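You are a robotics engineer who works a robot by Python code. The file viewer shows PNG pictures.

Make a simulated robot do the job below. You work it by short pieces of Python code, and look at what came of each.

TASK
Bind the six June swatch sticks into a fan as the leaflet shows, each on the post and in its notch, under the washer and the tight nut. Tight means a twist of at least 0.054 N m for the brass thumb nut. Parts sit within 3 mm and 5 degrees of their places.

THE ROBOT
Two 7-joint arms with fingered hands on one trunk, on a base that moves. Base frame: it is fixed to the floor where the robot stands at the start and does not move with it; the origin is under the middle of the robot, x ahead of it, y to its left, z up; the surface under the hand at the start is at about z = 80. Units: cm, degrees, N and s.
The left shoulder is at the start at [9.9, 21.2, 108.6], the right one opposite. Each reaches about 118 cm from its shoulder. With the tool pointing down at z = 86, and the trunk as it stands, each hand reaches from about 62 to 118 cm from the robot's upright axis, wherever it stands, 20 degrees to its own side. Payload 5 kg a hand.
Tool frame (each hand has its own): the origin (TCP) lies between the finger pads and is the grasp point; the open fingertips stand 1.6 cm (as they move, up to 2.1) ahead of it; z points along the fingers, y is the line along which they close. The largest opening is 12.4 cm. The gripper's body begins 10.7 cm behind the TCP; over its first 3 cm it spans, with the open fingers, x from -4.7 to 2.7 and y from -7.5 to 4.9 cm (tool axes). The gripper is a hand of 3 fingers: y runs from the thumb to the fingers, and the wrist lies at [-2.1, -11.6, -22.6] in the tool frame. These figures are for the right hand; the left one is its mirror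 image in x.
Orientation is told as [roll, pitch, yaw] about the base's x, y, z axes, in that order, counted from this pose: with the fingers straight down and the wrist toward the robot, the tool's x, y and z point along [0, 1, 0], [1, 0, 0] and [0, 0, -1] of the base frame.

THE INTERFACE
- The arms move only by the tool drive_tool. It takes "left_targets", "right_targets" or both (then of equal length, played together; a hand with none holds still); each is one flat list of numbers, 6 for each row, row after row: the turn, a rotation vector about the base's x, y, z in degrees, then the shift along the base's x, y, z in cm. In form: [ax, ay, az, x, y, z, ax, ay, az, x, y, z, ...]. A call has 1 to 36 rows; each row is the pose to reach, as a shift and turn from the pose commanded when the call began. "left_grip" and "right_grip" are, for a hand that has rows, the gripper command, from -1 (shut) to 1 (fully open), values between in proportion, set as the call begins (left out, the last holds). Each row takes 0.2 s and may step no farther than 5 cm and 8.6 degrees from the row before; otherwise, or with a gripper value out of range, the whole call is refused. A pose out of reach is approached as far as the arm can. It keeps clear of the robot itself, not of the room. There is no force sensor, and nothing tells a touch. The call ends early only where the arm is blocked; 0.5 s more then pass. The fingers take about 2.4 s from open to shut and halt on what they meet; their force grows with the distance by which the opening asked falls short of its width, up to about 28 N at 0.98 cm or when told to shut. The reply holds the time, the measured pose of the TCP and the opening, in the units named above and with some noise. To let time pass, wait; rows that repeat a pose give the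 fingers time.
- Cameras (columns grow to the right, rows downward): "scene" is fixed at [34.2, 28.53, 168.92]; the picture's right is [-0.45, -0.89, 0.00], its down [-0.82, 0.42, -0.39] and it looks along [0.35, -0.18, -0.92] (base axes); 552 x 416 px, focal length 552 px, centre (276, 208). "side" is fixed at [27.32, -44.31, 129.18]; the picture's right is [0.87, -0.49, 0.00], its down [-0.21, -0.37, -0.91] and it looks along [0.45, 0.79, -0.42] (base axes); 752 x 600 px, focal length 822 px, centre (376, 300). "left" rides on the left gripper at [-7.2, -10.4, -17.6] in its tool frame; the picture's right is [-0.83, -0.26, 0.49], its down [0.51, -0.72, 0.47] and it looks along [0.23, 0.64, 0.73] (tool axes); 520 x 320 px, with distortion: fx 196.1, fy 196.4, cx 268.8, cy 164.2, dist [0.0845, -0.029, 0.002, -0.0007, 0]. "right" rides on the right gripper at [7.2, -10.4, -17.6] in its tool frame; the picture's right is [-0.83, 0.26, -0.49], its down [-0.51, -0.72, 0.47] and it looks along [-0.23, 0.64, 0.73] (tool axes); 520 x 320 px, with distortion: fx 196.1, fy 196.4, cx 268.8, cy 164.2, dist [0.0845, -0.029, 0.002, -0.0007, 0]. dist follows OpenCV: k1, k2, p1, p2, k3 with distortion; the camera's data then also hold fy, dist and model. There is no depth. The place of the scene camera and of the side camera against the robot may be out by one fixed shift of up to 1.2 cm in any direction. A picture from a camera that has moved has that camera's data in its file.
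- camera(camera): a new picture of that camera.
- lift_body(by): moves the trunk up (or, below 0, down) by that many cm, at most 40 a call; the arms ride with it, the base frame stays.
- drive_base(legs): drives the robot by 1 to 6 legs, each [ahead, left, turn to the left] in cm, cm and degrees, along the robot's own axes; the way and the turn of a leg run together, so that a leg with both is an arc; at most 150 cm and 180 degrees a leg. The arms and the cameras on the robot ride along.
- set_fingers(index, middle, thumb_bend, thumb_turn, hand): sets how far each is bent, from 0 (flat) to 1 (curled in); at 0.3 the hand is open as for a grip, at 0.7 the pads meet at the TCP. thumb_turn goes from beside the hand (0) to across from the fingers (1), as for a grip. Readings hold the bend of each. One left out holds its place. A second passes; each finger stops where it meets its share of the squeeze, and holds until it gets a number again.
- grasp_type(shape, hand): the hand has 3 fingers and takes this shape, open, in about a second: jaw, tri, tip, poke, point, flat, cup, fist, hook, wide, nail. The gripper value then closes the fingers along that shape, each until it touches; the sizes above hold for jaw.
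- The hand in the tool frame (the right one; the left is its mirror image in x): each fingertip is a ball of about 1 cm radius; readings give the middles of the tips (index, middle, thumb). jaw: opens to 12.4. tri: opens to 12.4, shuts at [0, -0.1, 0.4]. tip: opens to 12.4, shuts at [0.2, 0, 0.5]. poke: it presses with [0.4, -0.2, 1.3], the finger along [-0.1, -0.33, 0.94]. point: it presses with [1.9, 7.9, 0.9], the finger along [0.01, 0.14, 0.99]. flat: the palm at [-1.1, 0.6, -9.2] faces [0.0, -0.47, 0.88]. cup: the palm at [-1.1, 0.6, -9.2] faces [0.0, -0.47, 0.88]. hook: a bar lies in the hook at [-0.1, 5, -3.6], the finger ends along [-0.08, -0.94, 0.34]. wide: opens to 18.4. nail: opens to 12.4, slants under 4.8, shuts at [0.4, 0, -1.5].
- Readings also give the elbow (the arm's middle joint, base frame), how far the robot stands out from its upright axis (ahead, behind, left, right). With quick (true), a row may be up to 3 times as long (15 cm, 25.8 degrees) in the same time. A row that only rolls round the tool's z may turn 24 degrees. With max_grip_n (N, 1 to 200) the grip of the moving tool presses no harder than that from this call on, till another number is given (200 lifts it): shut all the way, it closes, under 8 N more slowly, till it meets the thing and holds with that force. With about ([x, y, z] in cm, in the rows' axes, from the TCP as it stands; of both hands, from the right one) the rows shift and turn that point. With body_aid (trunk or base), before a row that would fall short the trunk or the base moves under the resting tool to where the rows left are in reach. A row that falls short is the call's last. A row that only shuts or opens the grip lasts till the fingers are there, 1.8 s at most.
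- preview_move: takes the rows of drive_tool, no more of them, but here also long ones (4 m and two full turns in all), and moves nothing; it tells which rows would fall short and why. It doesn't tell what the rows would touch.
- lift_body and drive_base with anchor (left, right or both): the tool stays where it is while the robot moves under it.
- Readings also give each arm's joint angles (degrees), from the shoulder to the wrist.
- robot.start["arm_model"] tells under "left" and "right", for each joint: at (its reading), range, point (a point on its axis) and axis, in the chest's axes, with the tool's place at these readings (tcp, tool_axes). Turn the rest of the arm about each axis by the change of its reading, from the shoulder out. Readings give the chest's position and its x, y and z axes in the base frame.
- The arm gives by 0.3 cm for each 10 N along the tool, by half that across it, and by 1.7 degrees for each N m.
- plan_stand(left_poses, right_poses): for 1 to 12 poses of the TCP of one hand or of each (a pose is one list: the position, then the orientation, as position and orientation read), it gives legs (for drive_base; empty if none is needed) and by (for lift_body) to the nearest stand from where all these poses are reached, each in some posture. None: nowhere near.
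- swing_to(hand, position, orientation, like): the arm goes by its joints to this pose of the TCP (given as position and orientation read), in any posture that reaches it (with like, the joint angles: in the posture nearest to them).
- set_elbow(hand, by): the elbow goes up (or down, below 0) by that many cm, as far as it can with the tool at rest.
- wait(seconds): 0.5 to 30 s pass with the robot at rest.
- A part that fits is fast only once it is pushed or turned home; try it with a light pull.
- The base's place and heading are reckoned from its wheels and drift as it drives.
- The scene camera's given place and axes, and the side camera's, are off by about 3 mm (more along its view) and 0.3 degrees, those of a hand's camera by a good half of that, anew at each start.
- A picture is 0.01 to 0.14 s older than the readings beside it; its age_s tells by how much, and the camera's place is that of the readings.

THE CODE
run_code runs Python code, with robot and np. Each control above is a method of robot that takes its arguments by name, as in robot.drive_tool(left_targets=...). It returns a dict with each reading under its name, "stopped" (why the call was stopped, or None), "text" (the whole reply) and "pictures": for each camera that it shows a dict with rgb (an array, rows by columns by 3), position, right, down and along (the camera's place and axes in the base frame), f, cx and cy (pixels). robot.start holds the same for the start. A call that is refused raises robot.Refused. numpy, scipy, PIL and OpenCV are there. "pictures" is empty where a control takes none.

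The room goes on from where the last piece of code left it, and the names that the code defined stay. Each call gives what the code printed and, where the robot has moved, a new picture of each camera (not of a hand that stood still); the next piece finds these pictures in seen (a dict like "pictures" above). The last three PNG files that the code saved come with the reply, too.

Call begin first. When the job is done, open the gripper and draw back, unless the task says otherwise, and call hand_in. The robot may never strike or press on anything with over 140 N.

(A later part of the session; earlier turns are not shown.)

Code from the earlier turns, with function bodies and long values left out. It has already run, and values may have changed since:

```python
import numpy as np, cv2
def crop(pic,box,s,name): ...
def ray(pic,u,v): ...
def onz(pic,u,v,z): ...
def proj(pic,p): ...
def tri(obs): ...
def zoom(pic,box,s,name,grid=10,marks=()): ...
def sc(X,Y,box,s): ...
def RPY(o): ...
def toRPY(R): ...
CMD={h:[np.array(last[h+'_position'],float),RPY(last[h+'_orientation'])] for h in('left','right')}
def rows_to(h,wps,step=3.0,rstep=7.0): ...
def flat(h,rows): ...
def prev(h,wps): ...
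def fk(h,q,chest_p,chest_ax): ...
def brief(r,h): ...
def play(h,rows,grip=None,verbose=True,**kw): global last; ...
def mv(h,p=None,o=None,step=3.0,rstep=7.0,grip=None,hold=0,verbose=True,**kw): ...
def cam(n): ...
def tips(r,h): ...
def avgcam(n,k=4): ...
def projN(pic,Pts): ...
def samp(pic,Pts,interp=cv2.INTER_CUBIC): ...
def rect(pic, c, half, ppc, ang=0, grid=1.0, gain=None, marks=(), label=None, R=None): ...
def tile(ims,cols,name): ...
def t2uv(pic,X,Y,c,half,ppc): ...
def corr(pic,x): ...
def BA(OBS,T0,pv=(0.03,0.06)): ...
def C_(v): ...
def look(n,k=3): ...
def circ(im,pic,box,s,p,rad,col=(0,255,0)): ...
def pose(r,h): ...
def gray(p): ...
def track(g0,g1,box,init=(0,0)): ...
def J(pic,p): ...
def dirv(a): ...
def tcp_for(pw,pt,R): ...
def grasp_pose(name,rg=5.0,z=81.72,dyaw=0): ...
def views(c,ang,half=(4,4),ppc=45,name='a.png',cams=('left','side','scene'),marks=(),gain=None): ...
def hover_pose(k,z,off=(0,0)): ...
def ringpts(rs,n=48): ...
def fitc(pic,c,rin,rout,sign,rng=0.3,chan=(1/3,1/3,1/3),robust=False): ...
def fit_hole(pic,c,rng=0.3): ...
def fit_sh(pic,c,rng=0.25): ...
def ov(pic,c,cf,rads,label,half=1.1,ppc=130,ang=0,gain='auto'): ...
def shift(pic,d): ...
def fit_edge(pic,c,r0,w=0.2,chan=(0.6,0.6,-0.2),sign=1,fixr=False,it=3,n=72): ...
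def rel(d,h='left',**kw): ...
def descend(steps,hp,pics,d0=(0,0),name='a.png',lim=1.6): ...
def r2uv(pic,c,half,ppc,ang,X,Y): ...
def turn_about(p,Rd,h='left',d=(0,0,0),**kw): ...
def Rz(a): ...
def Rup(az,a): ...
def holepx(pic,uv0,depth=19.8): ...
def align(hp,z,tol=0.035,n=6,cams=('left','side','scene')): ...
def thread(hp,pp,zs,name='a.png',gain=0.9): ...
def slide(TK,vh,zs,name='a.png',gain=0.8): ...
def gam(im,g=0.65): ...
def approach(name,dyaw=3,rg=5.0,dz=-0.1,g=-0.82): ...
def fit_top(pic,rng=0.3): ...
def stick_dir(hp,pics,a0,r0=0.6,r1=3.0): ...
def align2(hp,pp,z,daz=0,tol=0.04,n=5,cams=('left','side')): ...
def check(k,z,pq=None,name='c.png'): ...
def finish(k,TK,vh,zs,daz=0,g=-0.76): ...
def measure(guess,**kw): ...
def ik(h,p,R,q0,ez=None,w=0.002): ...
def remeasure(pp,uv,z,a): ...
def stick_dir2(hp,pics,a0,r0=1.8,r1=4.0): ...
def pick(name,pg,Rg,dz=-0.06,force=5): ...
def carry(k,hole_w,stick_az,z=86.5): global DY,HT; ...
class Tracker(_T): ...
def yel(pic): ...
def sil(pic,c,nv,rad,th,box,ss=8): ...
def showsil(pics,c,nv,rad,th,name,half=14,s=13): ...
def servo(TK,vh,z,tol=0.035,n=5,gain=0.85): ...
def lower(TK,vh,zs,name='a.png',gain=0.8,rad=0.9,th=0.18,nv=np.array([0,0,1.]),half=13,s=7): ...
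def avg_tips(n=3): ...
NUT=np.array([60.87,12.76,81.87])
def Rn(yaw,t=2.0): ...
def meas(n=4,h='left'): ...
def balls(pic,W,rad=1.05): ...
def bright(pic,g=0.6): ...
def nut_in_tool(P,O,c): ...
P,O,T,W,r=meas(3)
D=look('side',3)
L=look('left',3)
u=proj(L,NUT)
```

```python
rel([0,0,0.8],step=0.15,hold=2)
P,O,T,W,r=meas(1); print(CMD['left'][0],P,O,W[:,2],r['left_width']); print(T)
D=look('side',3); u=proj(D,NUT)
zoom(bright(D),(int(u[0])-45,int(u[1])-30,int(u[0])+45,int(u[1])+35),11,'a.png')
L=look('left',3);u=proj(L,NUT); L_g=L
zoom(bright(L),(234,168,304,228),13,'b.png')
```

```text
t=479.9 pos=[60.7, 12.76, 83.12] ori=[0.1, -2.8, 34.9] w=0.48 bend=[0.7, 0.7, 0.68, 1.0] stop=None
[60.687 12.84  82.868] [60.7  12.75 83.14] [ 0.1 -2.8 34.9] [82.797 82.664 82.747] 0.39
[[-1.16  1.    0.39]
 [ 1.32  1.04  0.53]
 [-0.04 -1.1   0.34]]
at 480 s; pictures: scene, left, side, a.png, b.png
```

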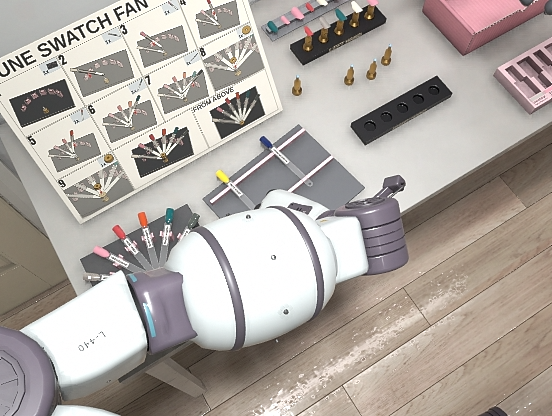

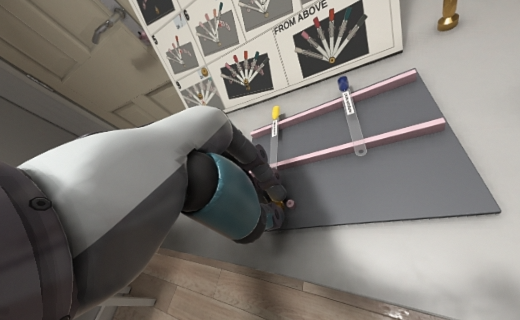

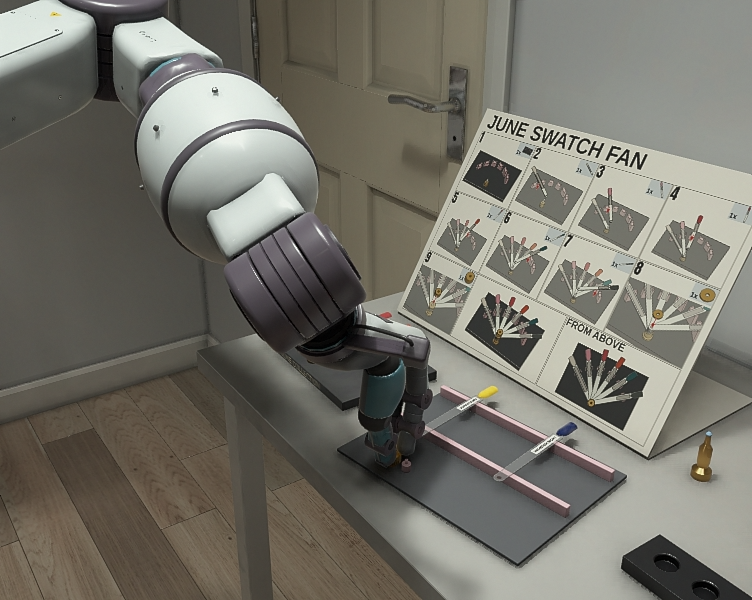

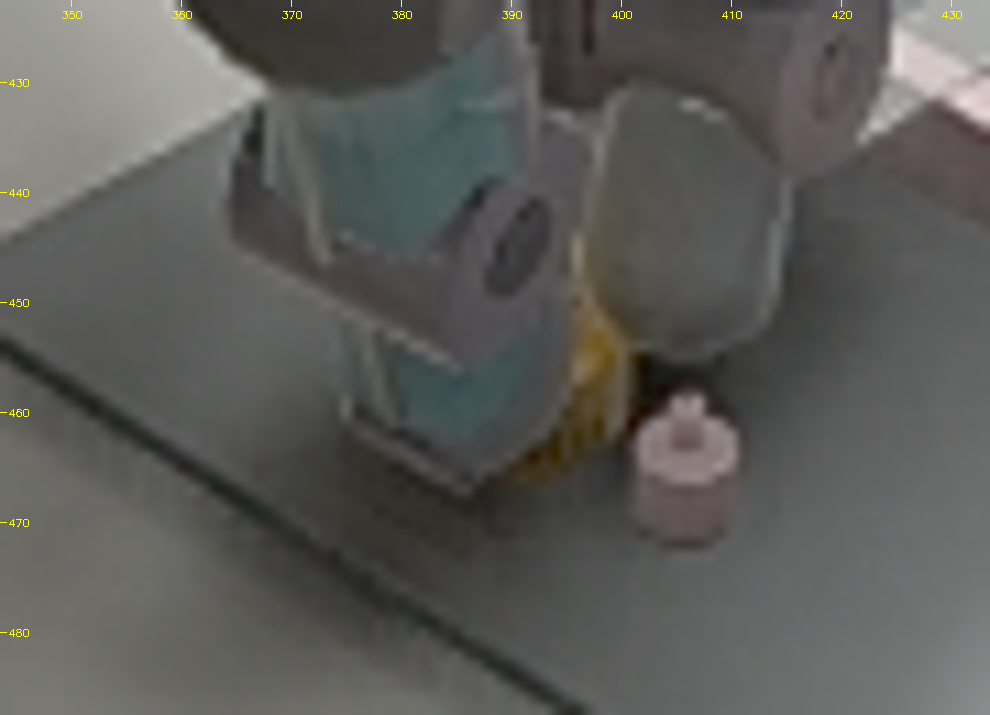

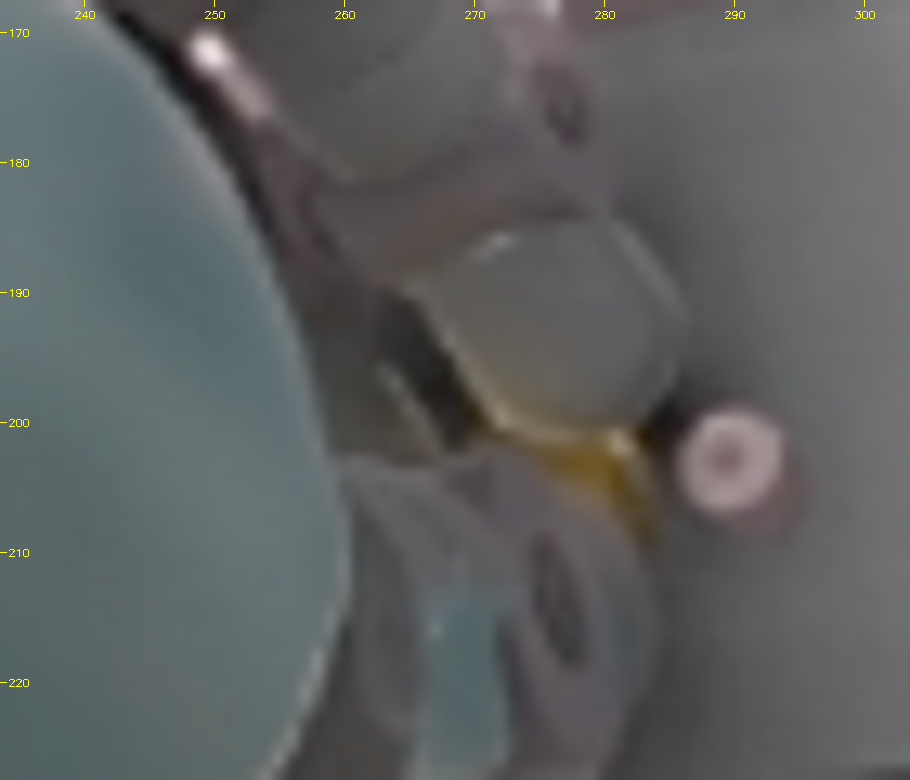

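```python
rel([0,0,2.0],step=0.4)
rel([0,0,4],step=1.5,grip=-0.5,max_grip_n=200)
mv('left',[60.5,22,95],[0,0,-30])
D=look('side',4); S=look('scene',4); u=proj(D,NUT)
a=zoom(bright(D,0.8),(int(u[0])-25,int(u[1])-15,int(u[0])+30,int(u[1])+25),17,'a.png',marks=[u])
u=proj(S,NUT)
b=zoom(S,(int(u[0])-25,int(u[1])-25,int(u[0])+25,int(u[1])+15),17,'b.png',marks=[u])
```

```text
t=482.0 pos=[60.62, 12.7, 85.02] ori=[0.1, -2.8, 34.9] w=0.0 bend=[0.7, 0.71, 0.7, 1.0] stop=None
t=483.2 pos=[60.73, 12.68, 89.0] ori=[0.1, -2.8, 34.9] w=3.19 bend=[0.6, 0.6, 0.6, 1.0] stop=None
t=485.7 pos=[60.6, 21.8, 94.94] ori=[-0.1, -0.3, -30.1] w=3.19 bend=[0.6, 0.6, 0.6, 1.0] stop=None
at 486 s; pictures: scene, left, side, a.png, b.png
```

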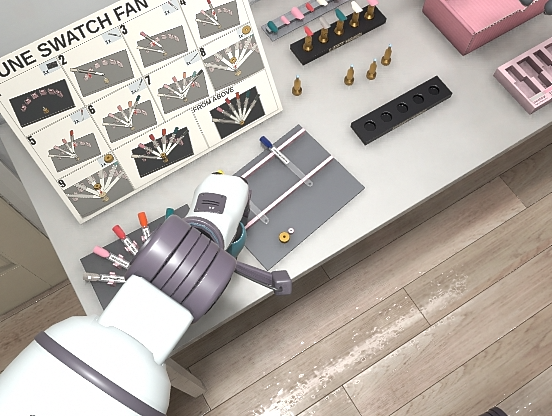

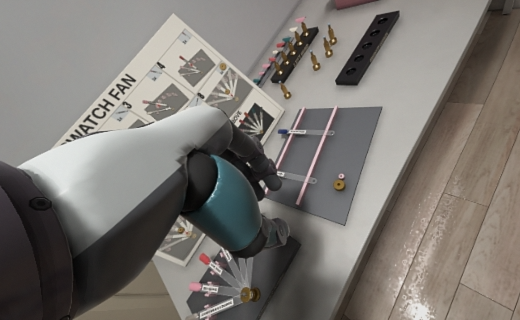

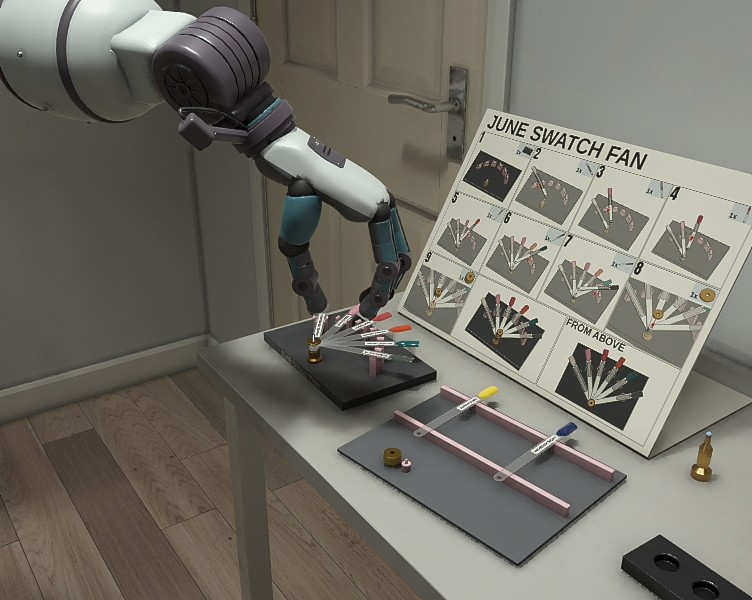

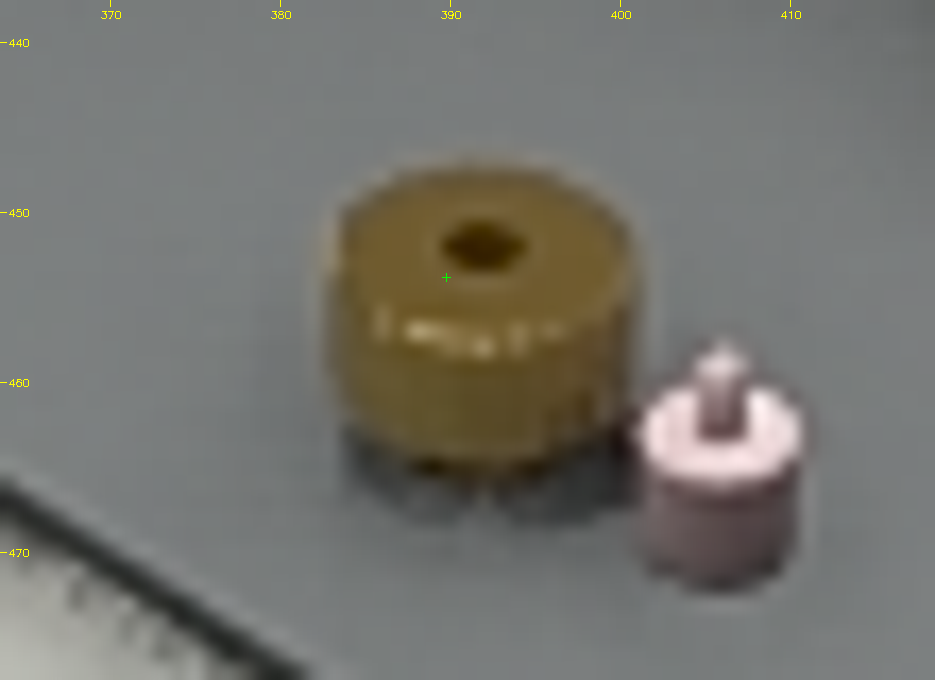

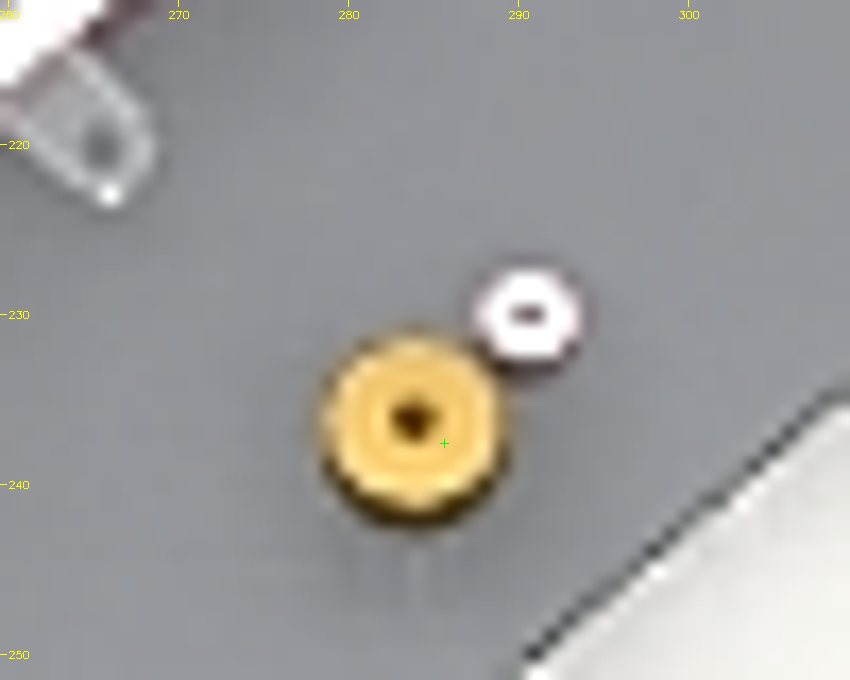

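```python
NUT=tri([(D,392.0,452.0),(S,283.9,236.2)]); print(NUT)
mv('left',[57,20,88],[0,0,-25],grip=-0.65,hold=3)
P,O,T,W,r=meas(1); print(P,O,T)
D=look('side',5); u=proj(D,P)
zoom(bright(D,0.7),(int(u[0])-55,int(u[1])-45,int(u[0])+55,int(u[1])+30),10,'a.png',marks=balls(D,W)+[proj(D,w) for w in W])
robot.grasp_type(shape='nail',hand='left')
rel([0,0,0],grip=-0.65,hold=4)
P,O,T,W,r=meas(1); print(P,O,T,r['left_width'])
D=look('side',5); u=proj(D,P)
zoom(bright(D,0.7),(int(u[0])-55,int(u[1])-55,int(u[0])+55,int(u[1])+20),10,'b.png',marks=balls(D,W[[0,2]])+[proj(D,w) for w in W]+[u])
```

```text
(array([61.211, 12.904, 81.873]), [array([-0.,  0.]), array([-0., -0.])])
t=487.1 pos=[57.05, 19.81, 88.1] ori=[-0.1, -0.2, -25.2] w=1.94 bend=[0.62, 0.63, 0.63, 1.0] stop=None
[57.07 19.82 88.1 ] [ -0.1  -0.1 -25.2] [[-1.18  2.22  0.6 ]
 [ 1.21  2.02  0.54]
 [-0.01 -2.17  0.38]]
t=491.7 pos=[57.07, 19.82, 88.1] ori=[-0.1, -0.1, -25.2] w=2.09 bend=[0.72, 0.93, 0.5, 1.0] stop=None
[57.07 19.82 88.1 ] [ -0.1  -0.1 -25.2] [[-0.46  2.12 -1.53]
 [ 1.29 -0.34 -5.76]
 [-0.26 -2.13 -1.71]] 2.09
at 492 s; pictures: scene, left, side, a.png, b.png
```

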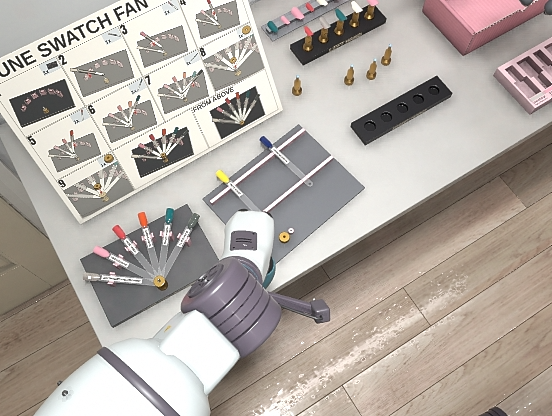

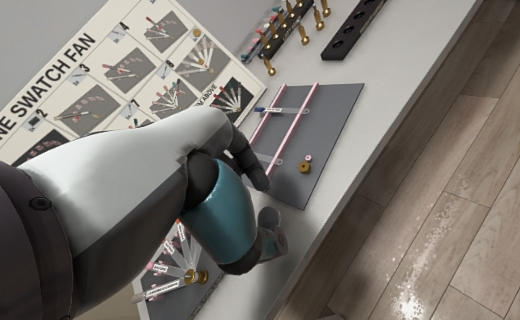

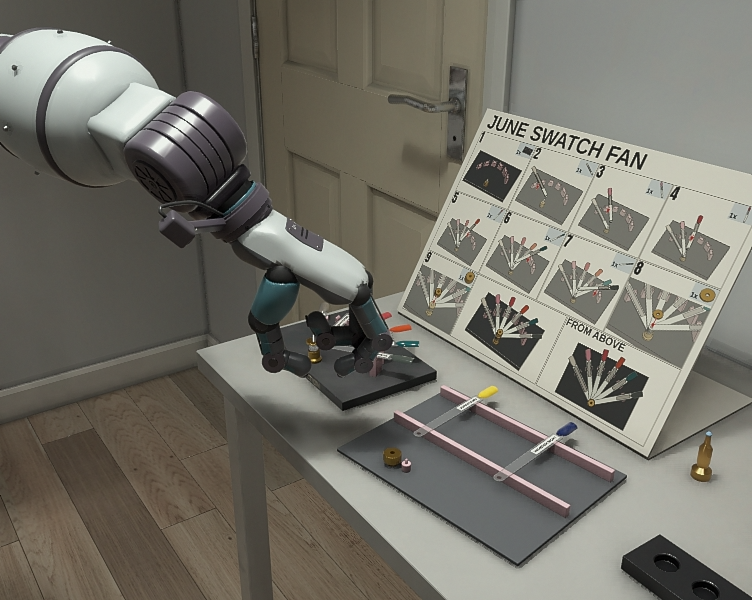

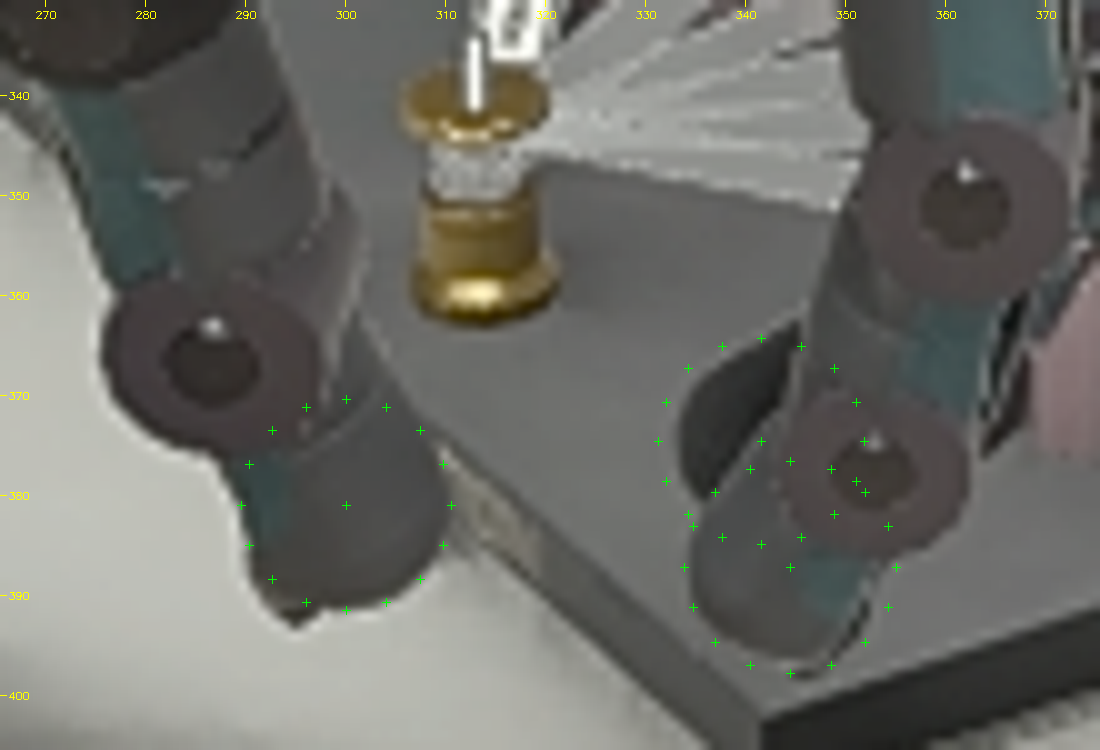

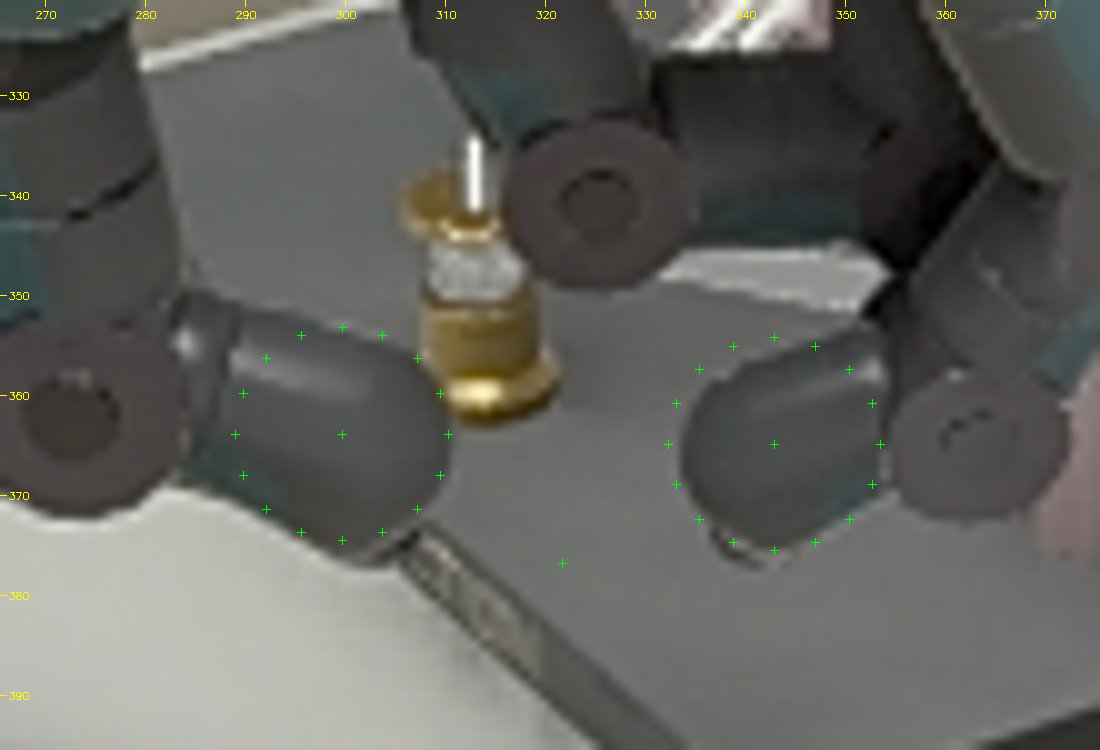

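```python
NUT=np.array([61.211,12.904,81.873])
D=look('side',4); S=look('scene',4)
PEG=tri([(D,405.9,462.9),(S,290.6,230.0)]); print('peg',PEG, np.degrees(np.arctan2(*(PEG[0]-NUT)[1::-1])), np.linalg.norm((PEG[0]-NUT)[:2]))
robot.grasp_type(shape='tri',hand='left')
rel([0,0,0],grip=-0.62,hold=4,max_grip_n=200)
Rg=Rn(27,1.0); GP=np.array([-0.02,0.22,0.44])
p=tcp_for(np.array([NUT[0],NUT[1],84.0]),GP,Rg); print(p)
mv('left',p+[0,0,4],Rg); mv('left',p,Rg,step=1.0,hold=2)
P,O,T,W,r=meas(1); print(CMD['left'][0],P,O,r['left_joint angles']); print(T); print(nut_in_tool(P,O,[NUT[0],NUT[1],84.0]))
L=look('left',4); L0=L
zoom(bright(L),(234,168,304,238),12,'b.png',marks=[proj(L,NUT)])
```

```text
peg (array([61.847, 11.292, 81.366]), [array([ 0., -0.]), array([0., 0.])]) -68.47919387986718 1.7324506345648598
t=496.0 pos=[57.07, 19.82, 88.1] ori=[-0.1, -0.1, -25.2] w=2.35 bend=[0.62, 0.62, 0.62, 1.0] stop=None
[60.999 12.818 84.436]
t=498.1 pos=[60.98, 12.78, 88.46] ori=[-0.3, -0.8, 27.1] w=2.35 bend=[0.62, 0.62, 0.62, 1.0] stop=None
t=499.4 pos=[61.03, 12.73, 84.52] ori=[-0.2, -0.9, 27.1] w=2.35 bend=[0.62, 0.62, 0.62, 1.0] stop=None
[60.999 12.818 84.436] [61.02 12.74 84.52] [-0.2 -0.9 27.1] [-41.0, 136.3, 68.6, 135.2, 55.5, -93.2, 120.5]
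[[-1.2   2.18  0.52]
 [ 1.18  2.12  0.5 ]
 [-0.04 -2.24  0.4 ]]
[0.061 0.237 0.524]
at 500 s; pictures: scene, left, side, b.png
```

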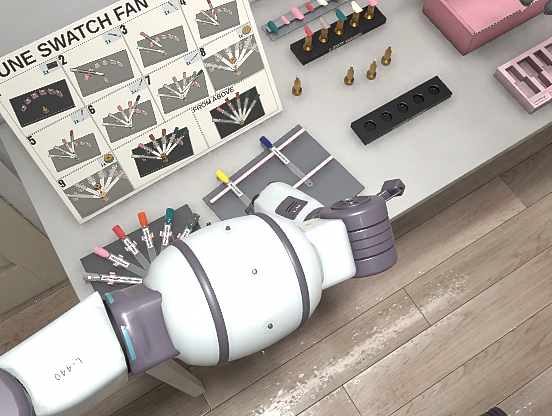

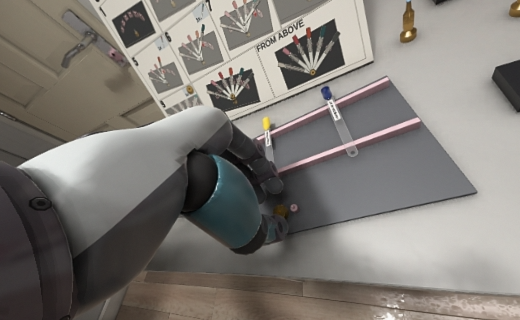

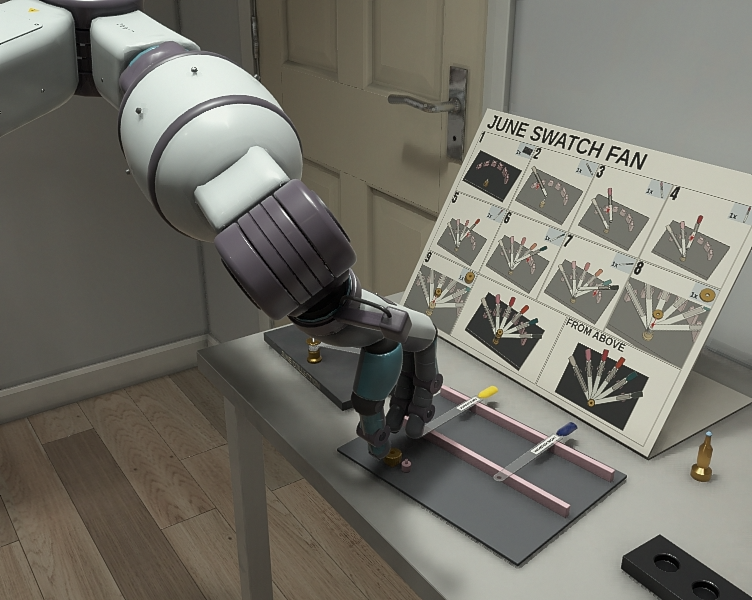

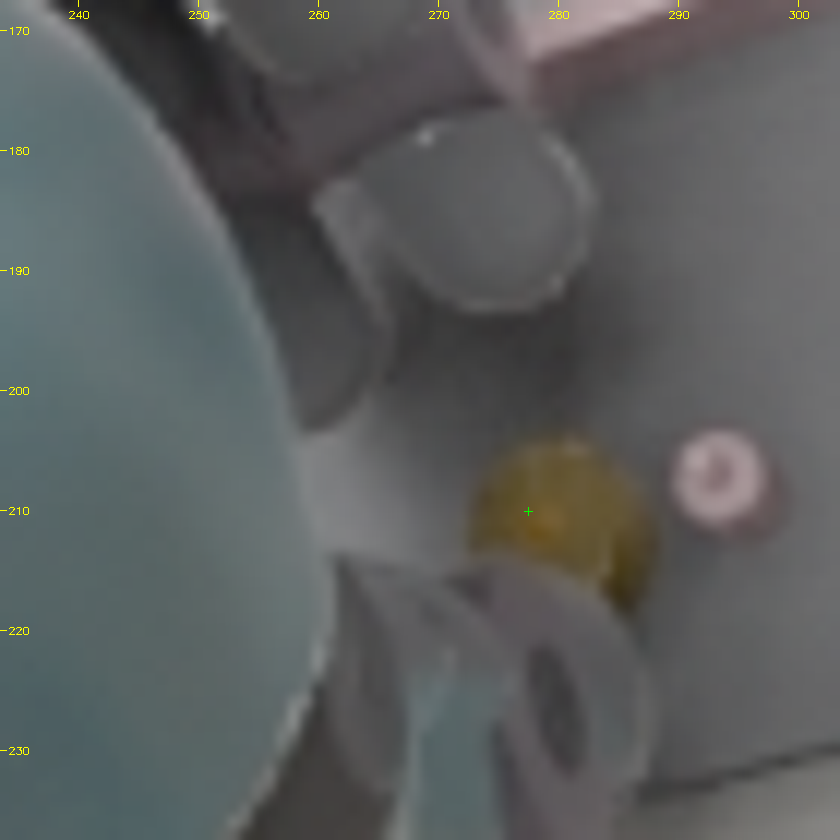

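```python
rel([-0.03,0.06,-2.1],step=0.5,hold=2)
L1=look('left',3); g1=gray(L1)
BOX={'thumb':(266,218,284,236),'index':(258,168,278,182)}
def fdefl(L,g=None):
    g2=gray(L); return {k:np.round(np.array(track(g1 if g is None else g,g2,b)).ravel()[:2],2).tolist() for k,b in BOX.items()}
print(track(g1,gray(L0),BOX['thumb']))
P,O,T,W,r=meas(1); print(CMD['left'][0],P,O,nut_in_tool(P,O,[NUT[0],NUT[1],81.62]),W[:,2])
D1=look('side',3)
for i in range(3):
    r=rel([0,0,-0.09],step=0.05,hold=1,verbose=False)
    L=look('left',3); D=look('side',3)
    print(CMD['left'][0][2].round(2),r['left_position'],r['left_width'],fdefl(L),'side idx',np.round(track(gray(D1),gray(D),(410,420,428,440)),2),'thumb',np.round(track(gray(D1),gray(D),(362,440,385,465)),2))
zoom(bright(L),(234,168,304,238),12,'b.png',marks=[proj(L,NUT)])
zoom(bright(D),(345,420,435,490),11,'a.png')
```

```text
t=501.4 pos=[60.94, 12.71, 82.25] ori=[-0.2, -0.9, 27.1] w=2.35 bend=[0.62, 0.62, 0.62, 1.0] stop=None
[0.143 0.604]
[60.969 12.878 82.336] [60.93 12.72 82.25] [-0.2 -0.9 27.1] [0.038 0.324 0.635] [81.768 81.779 81.815]
82.25 [60.99, 12.8, 82.28] 2.35 {'thumb': [0.029999999329447746, 0.029999999329447746], 'index': [-0.1599999964237213, 0.05000000074505806]} side idx [ 0.08 -0.16] thumb [-0.02 -0.48]
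82.16 [60.93, 12.89, 82.2] 2.35 {'thumb': [0.05999999865889549, 0.09000000357627869], 'index': [-0.23999999463558197, 0.009999999776482582]} side idx [-0.12 -0.14] thumb [ 0.15 -0.25]
82.07 [60.93, 12.89, 82.19] 2.35 {'thumb': [0.05000000074505806, 0.07999999821186066], 'index': [-0.3199999928474426, 0.05000000074505806]} side idx [-0.28  0.48] thumb [0.06 0.05]
at 504 s; pictures: scene, left, side, b.png, a.png
```

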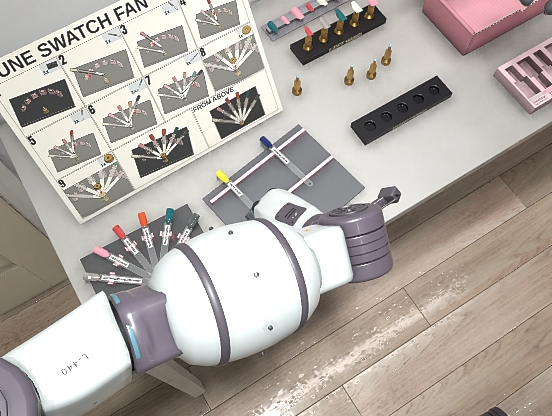

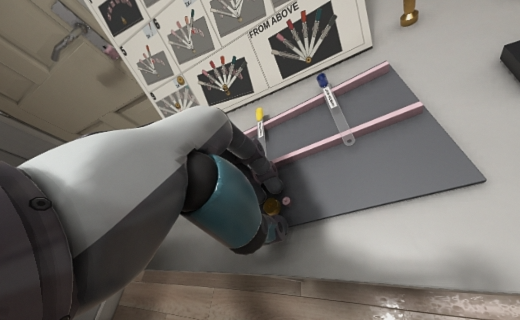

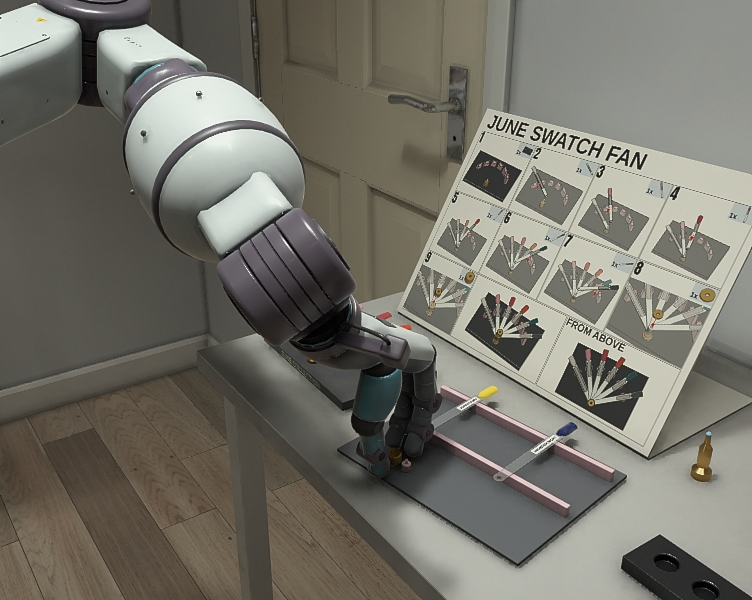

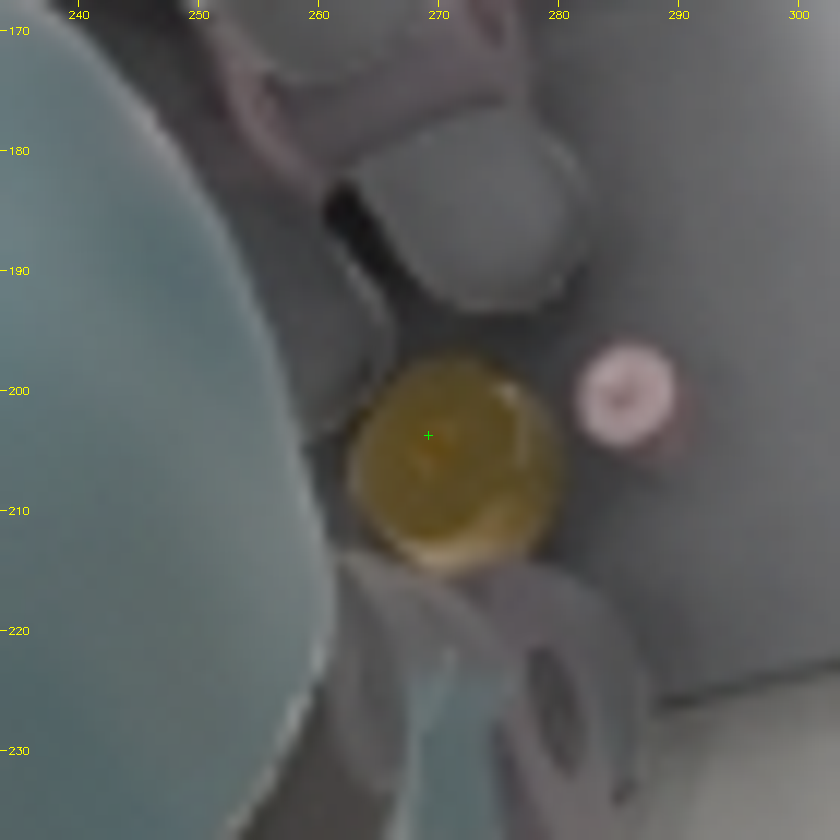

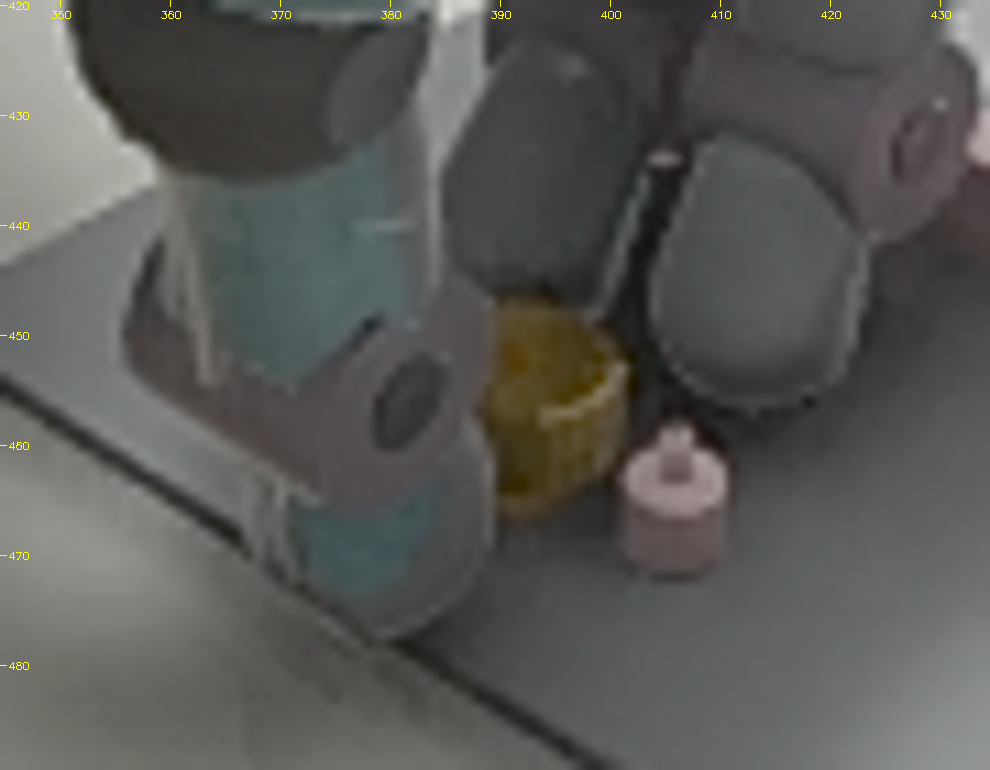

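```python
def f2(d): return {k:[round(float(x),2) for x in v] for k,v in d.items()}
for i in range(3):
    r=rel([0,0,-0.07],step=0.05,hold=1,verbose=False)
    L=look('left',3); D=look('side',3); df=fdefl(L)
    print(CMD['left'][0][2].round(2),r['left_position'],r['left_width'],f2(df),'side idx',np.round(track(gray(D1),gray(D),(410,420,428,440)),2),'thumb',np.round(track(gray(D1),gray(D),(362,440,385,465)),2))
    if max(abs(df['thumb'][1]),abs(df['index'][1]))>0.4 or r['left_position'][2]<82.04: break
print(r['left_fingertips'], nut_in_tool(np.array(r['left_position']),r['left_orientation'],[NUT[0],NUT[1],81.62]))
zoom(bright(L),(234,168,304,238),12,'b.png',marks=[proj(L,NUT)])
zoom(bright(D),(345,420,435,490),11,'a.png')
```

```text
82.0 [61.01, 12.87, 82.21] 2.39 {'thumb': [0.08, 0.08], 'index': [-0.17, 0.02]} side idx [-0.15  1.1 ] thumb [0.18 0.61]
81.93 [60.98, 12.82, 82.19] 2.32 {'thumb': [0.04, 0.0], 'index': [0.66, 0.23]} side idx [-0.14  2.26] thumb [0.11 1.1 ]
81.86 [60.94, 12.82, 82.08] 2.58 {'thumb': [0.01, -0.12], 'index': [-0.76, -0.47]} side idx [0.41 1.88] thumb [0.61 1.71]
[[-1.2, 2.13, 0.36], [1.17, 2.22, 0.35], [-0.02, -2.3, 0.3]] [-0.048  0.271  0.465]
at 507 s; pictures: scene, side, b.png, a.png
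```

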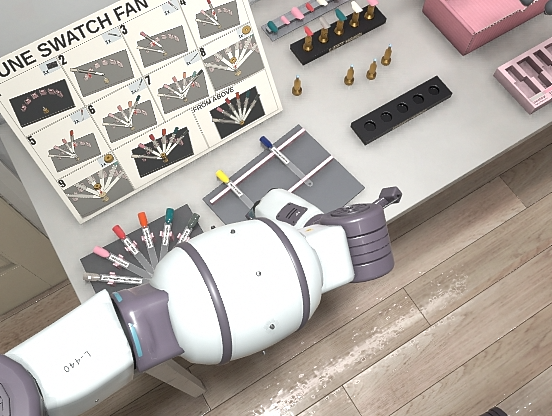

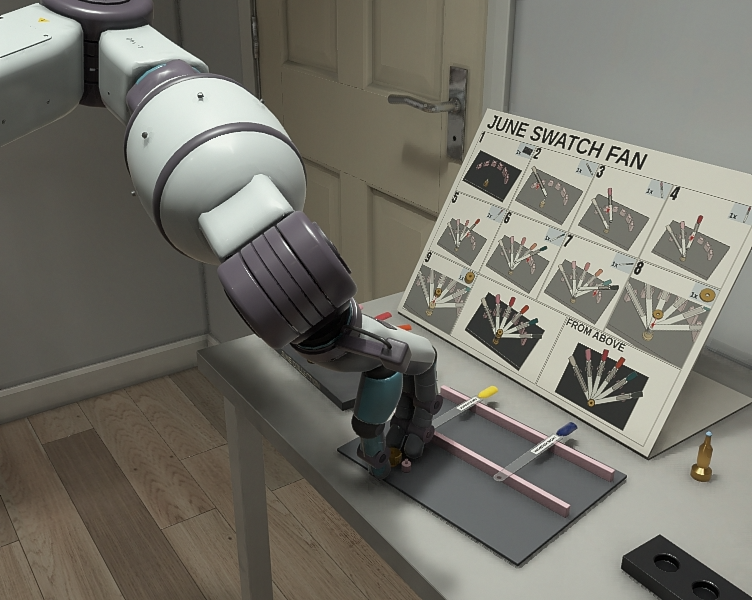

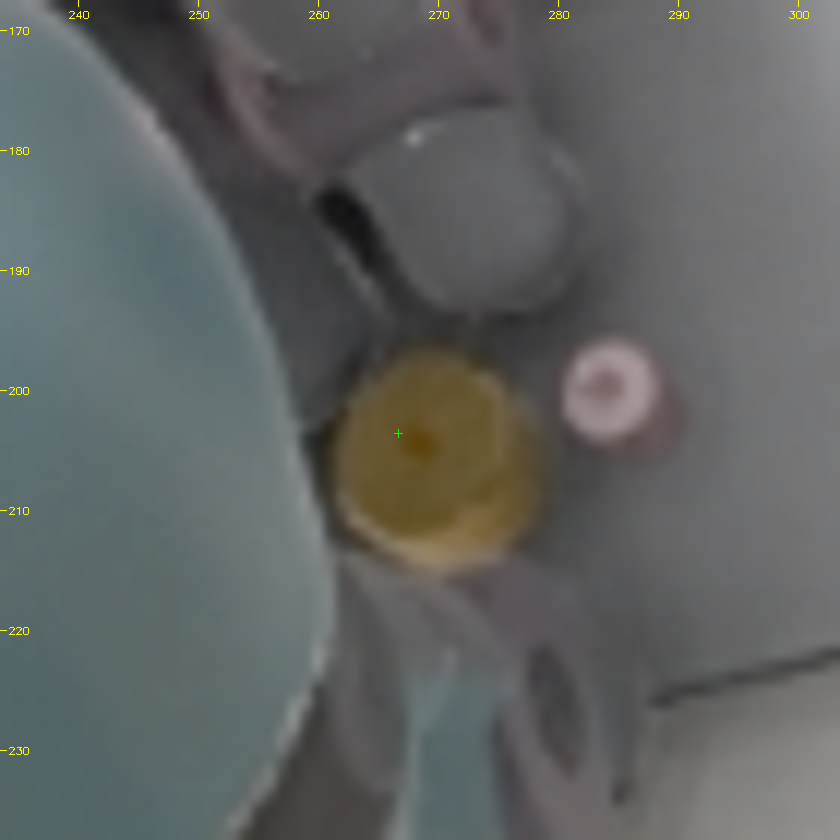

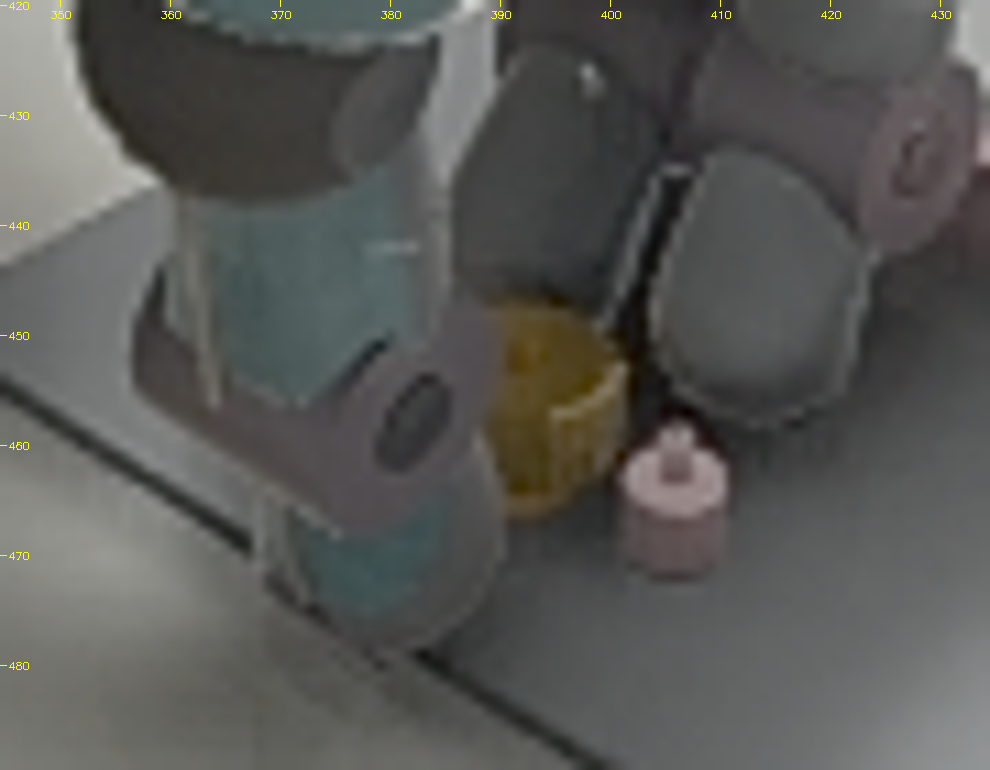

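```python
r=rel([0,0,0],grip=-1,hold=5,max_grip_n=12)
for i in range(2):
    r=robot.wait(seconds=0.5); print(r['left_width'],r['left_fingertips'],r['left_position'])
L=look('left',3); D=look('side',3)
zoom(bright(L),(234,168,304,238),12,'b.png',marks=[proj(L,NUT)])
zoom(bright(D),(345,420,435,490),11,'a.png')
```

```text
t=508.3 pos=[60.92, 12.67, 82.23] ori=[0.0, -1.2, 27.0] w=0.56 bend=[0.68, 0.71, 0.66, 1.0] stop=None
0.49 [[-1.2, 1.09, 0.51], [1.2, 0.73, 0.39], [-0.05, -1.74, 0.39]] [60.94, 12.67, 82.23]
0.49 [[-1.2, 1.09, 0.51], [1.2, 0.73, 0.39], [-0.05, -1.74, 0.39]] [60.94, 12.67, 82.23]
at 509 s; pictures: scene, left, side, b.png, a.png
```

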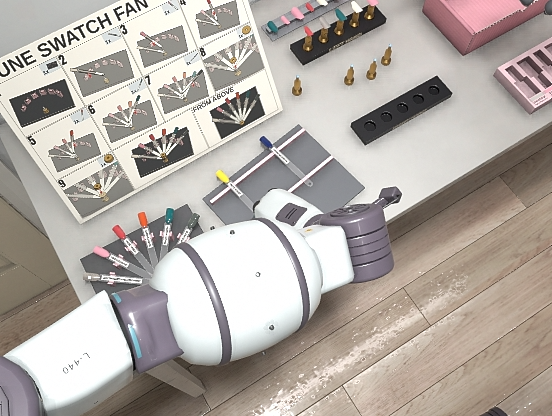

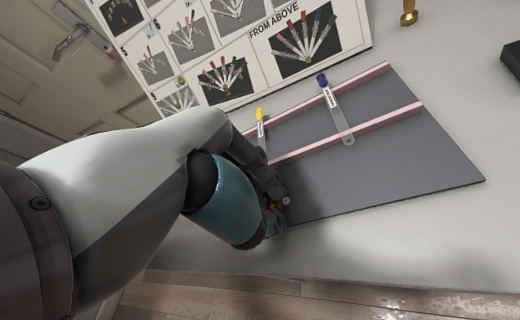

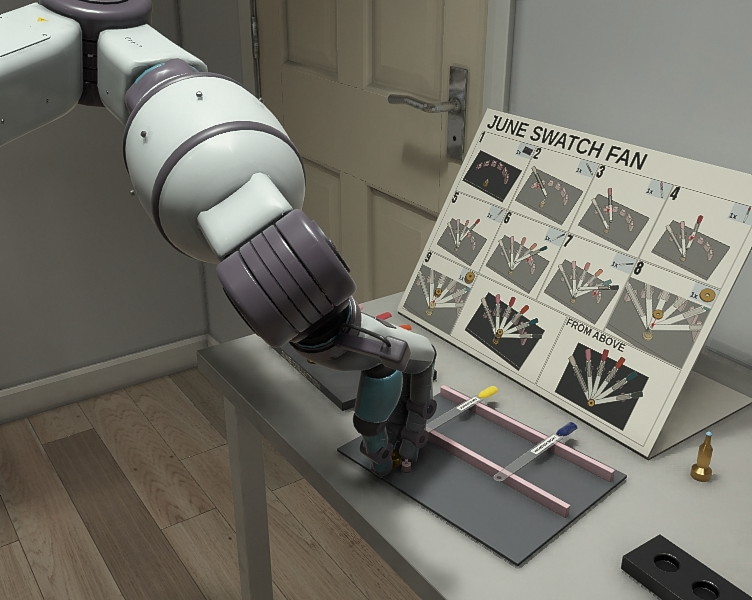

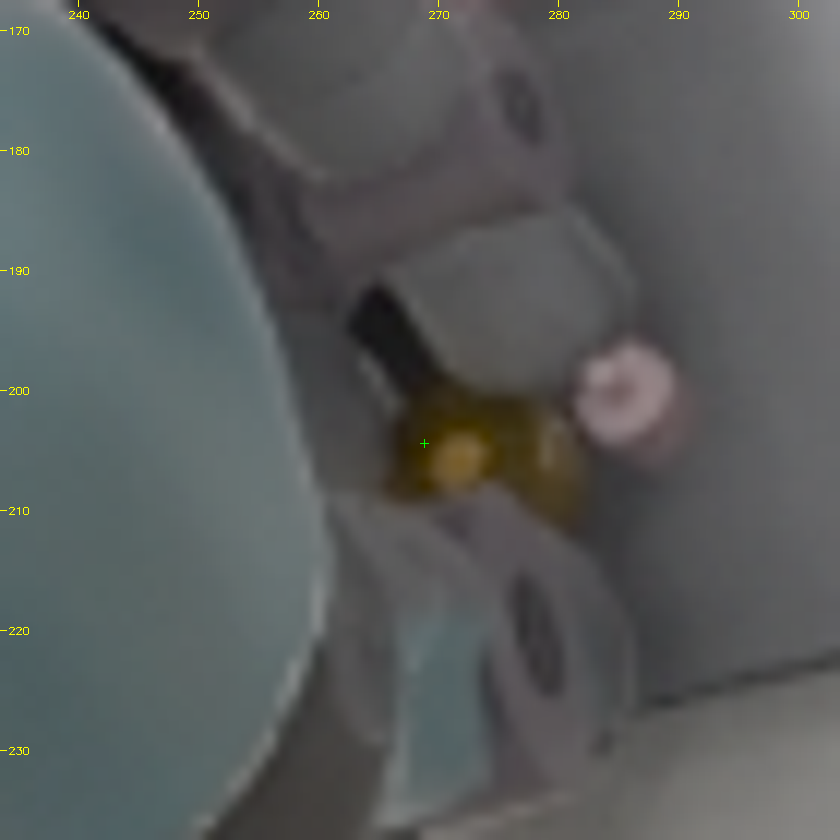

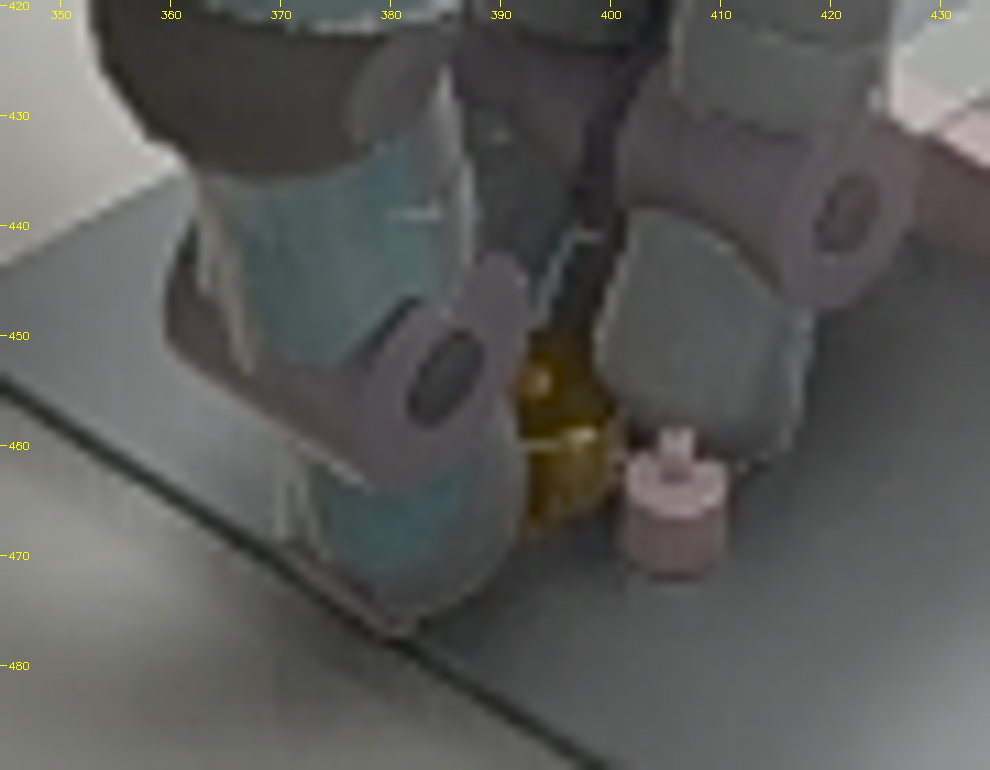

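```python
Lb=L
r=rel([0,0,0.7],step=0.12,hold=2)
print(r['left_width'],r['left_fingertips'],r['left_position'])
L=look('left',3); D=look('side',3)
zoom(bright(L),(234,168,304,238),12,'b.png',marks=[proj(L,NUT)])
zoom(bright(D),(345,420,435,490),11,'a.png')
```

```text
t=511.0 pos=[60.91, 12.83, 82.59] ori=[0.1, -0.9, 27.1] w=0.49 bend=[0.69, 0.71, 0.66, 1.0] stop=None
0.49 [[-1.18, 1.06, 0.51], [1.38, 0.77, 0.34], [-0.01, -1.7, 0.25]] [60.91, 12.83, 82.59]
at 511 s; pictures: scene, side, b.png, a.png
```

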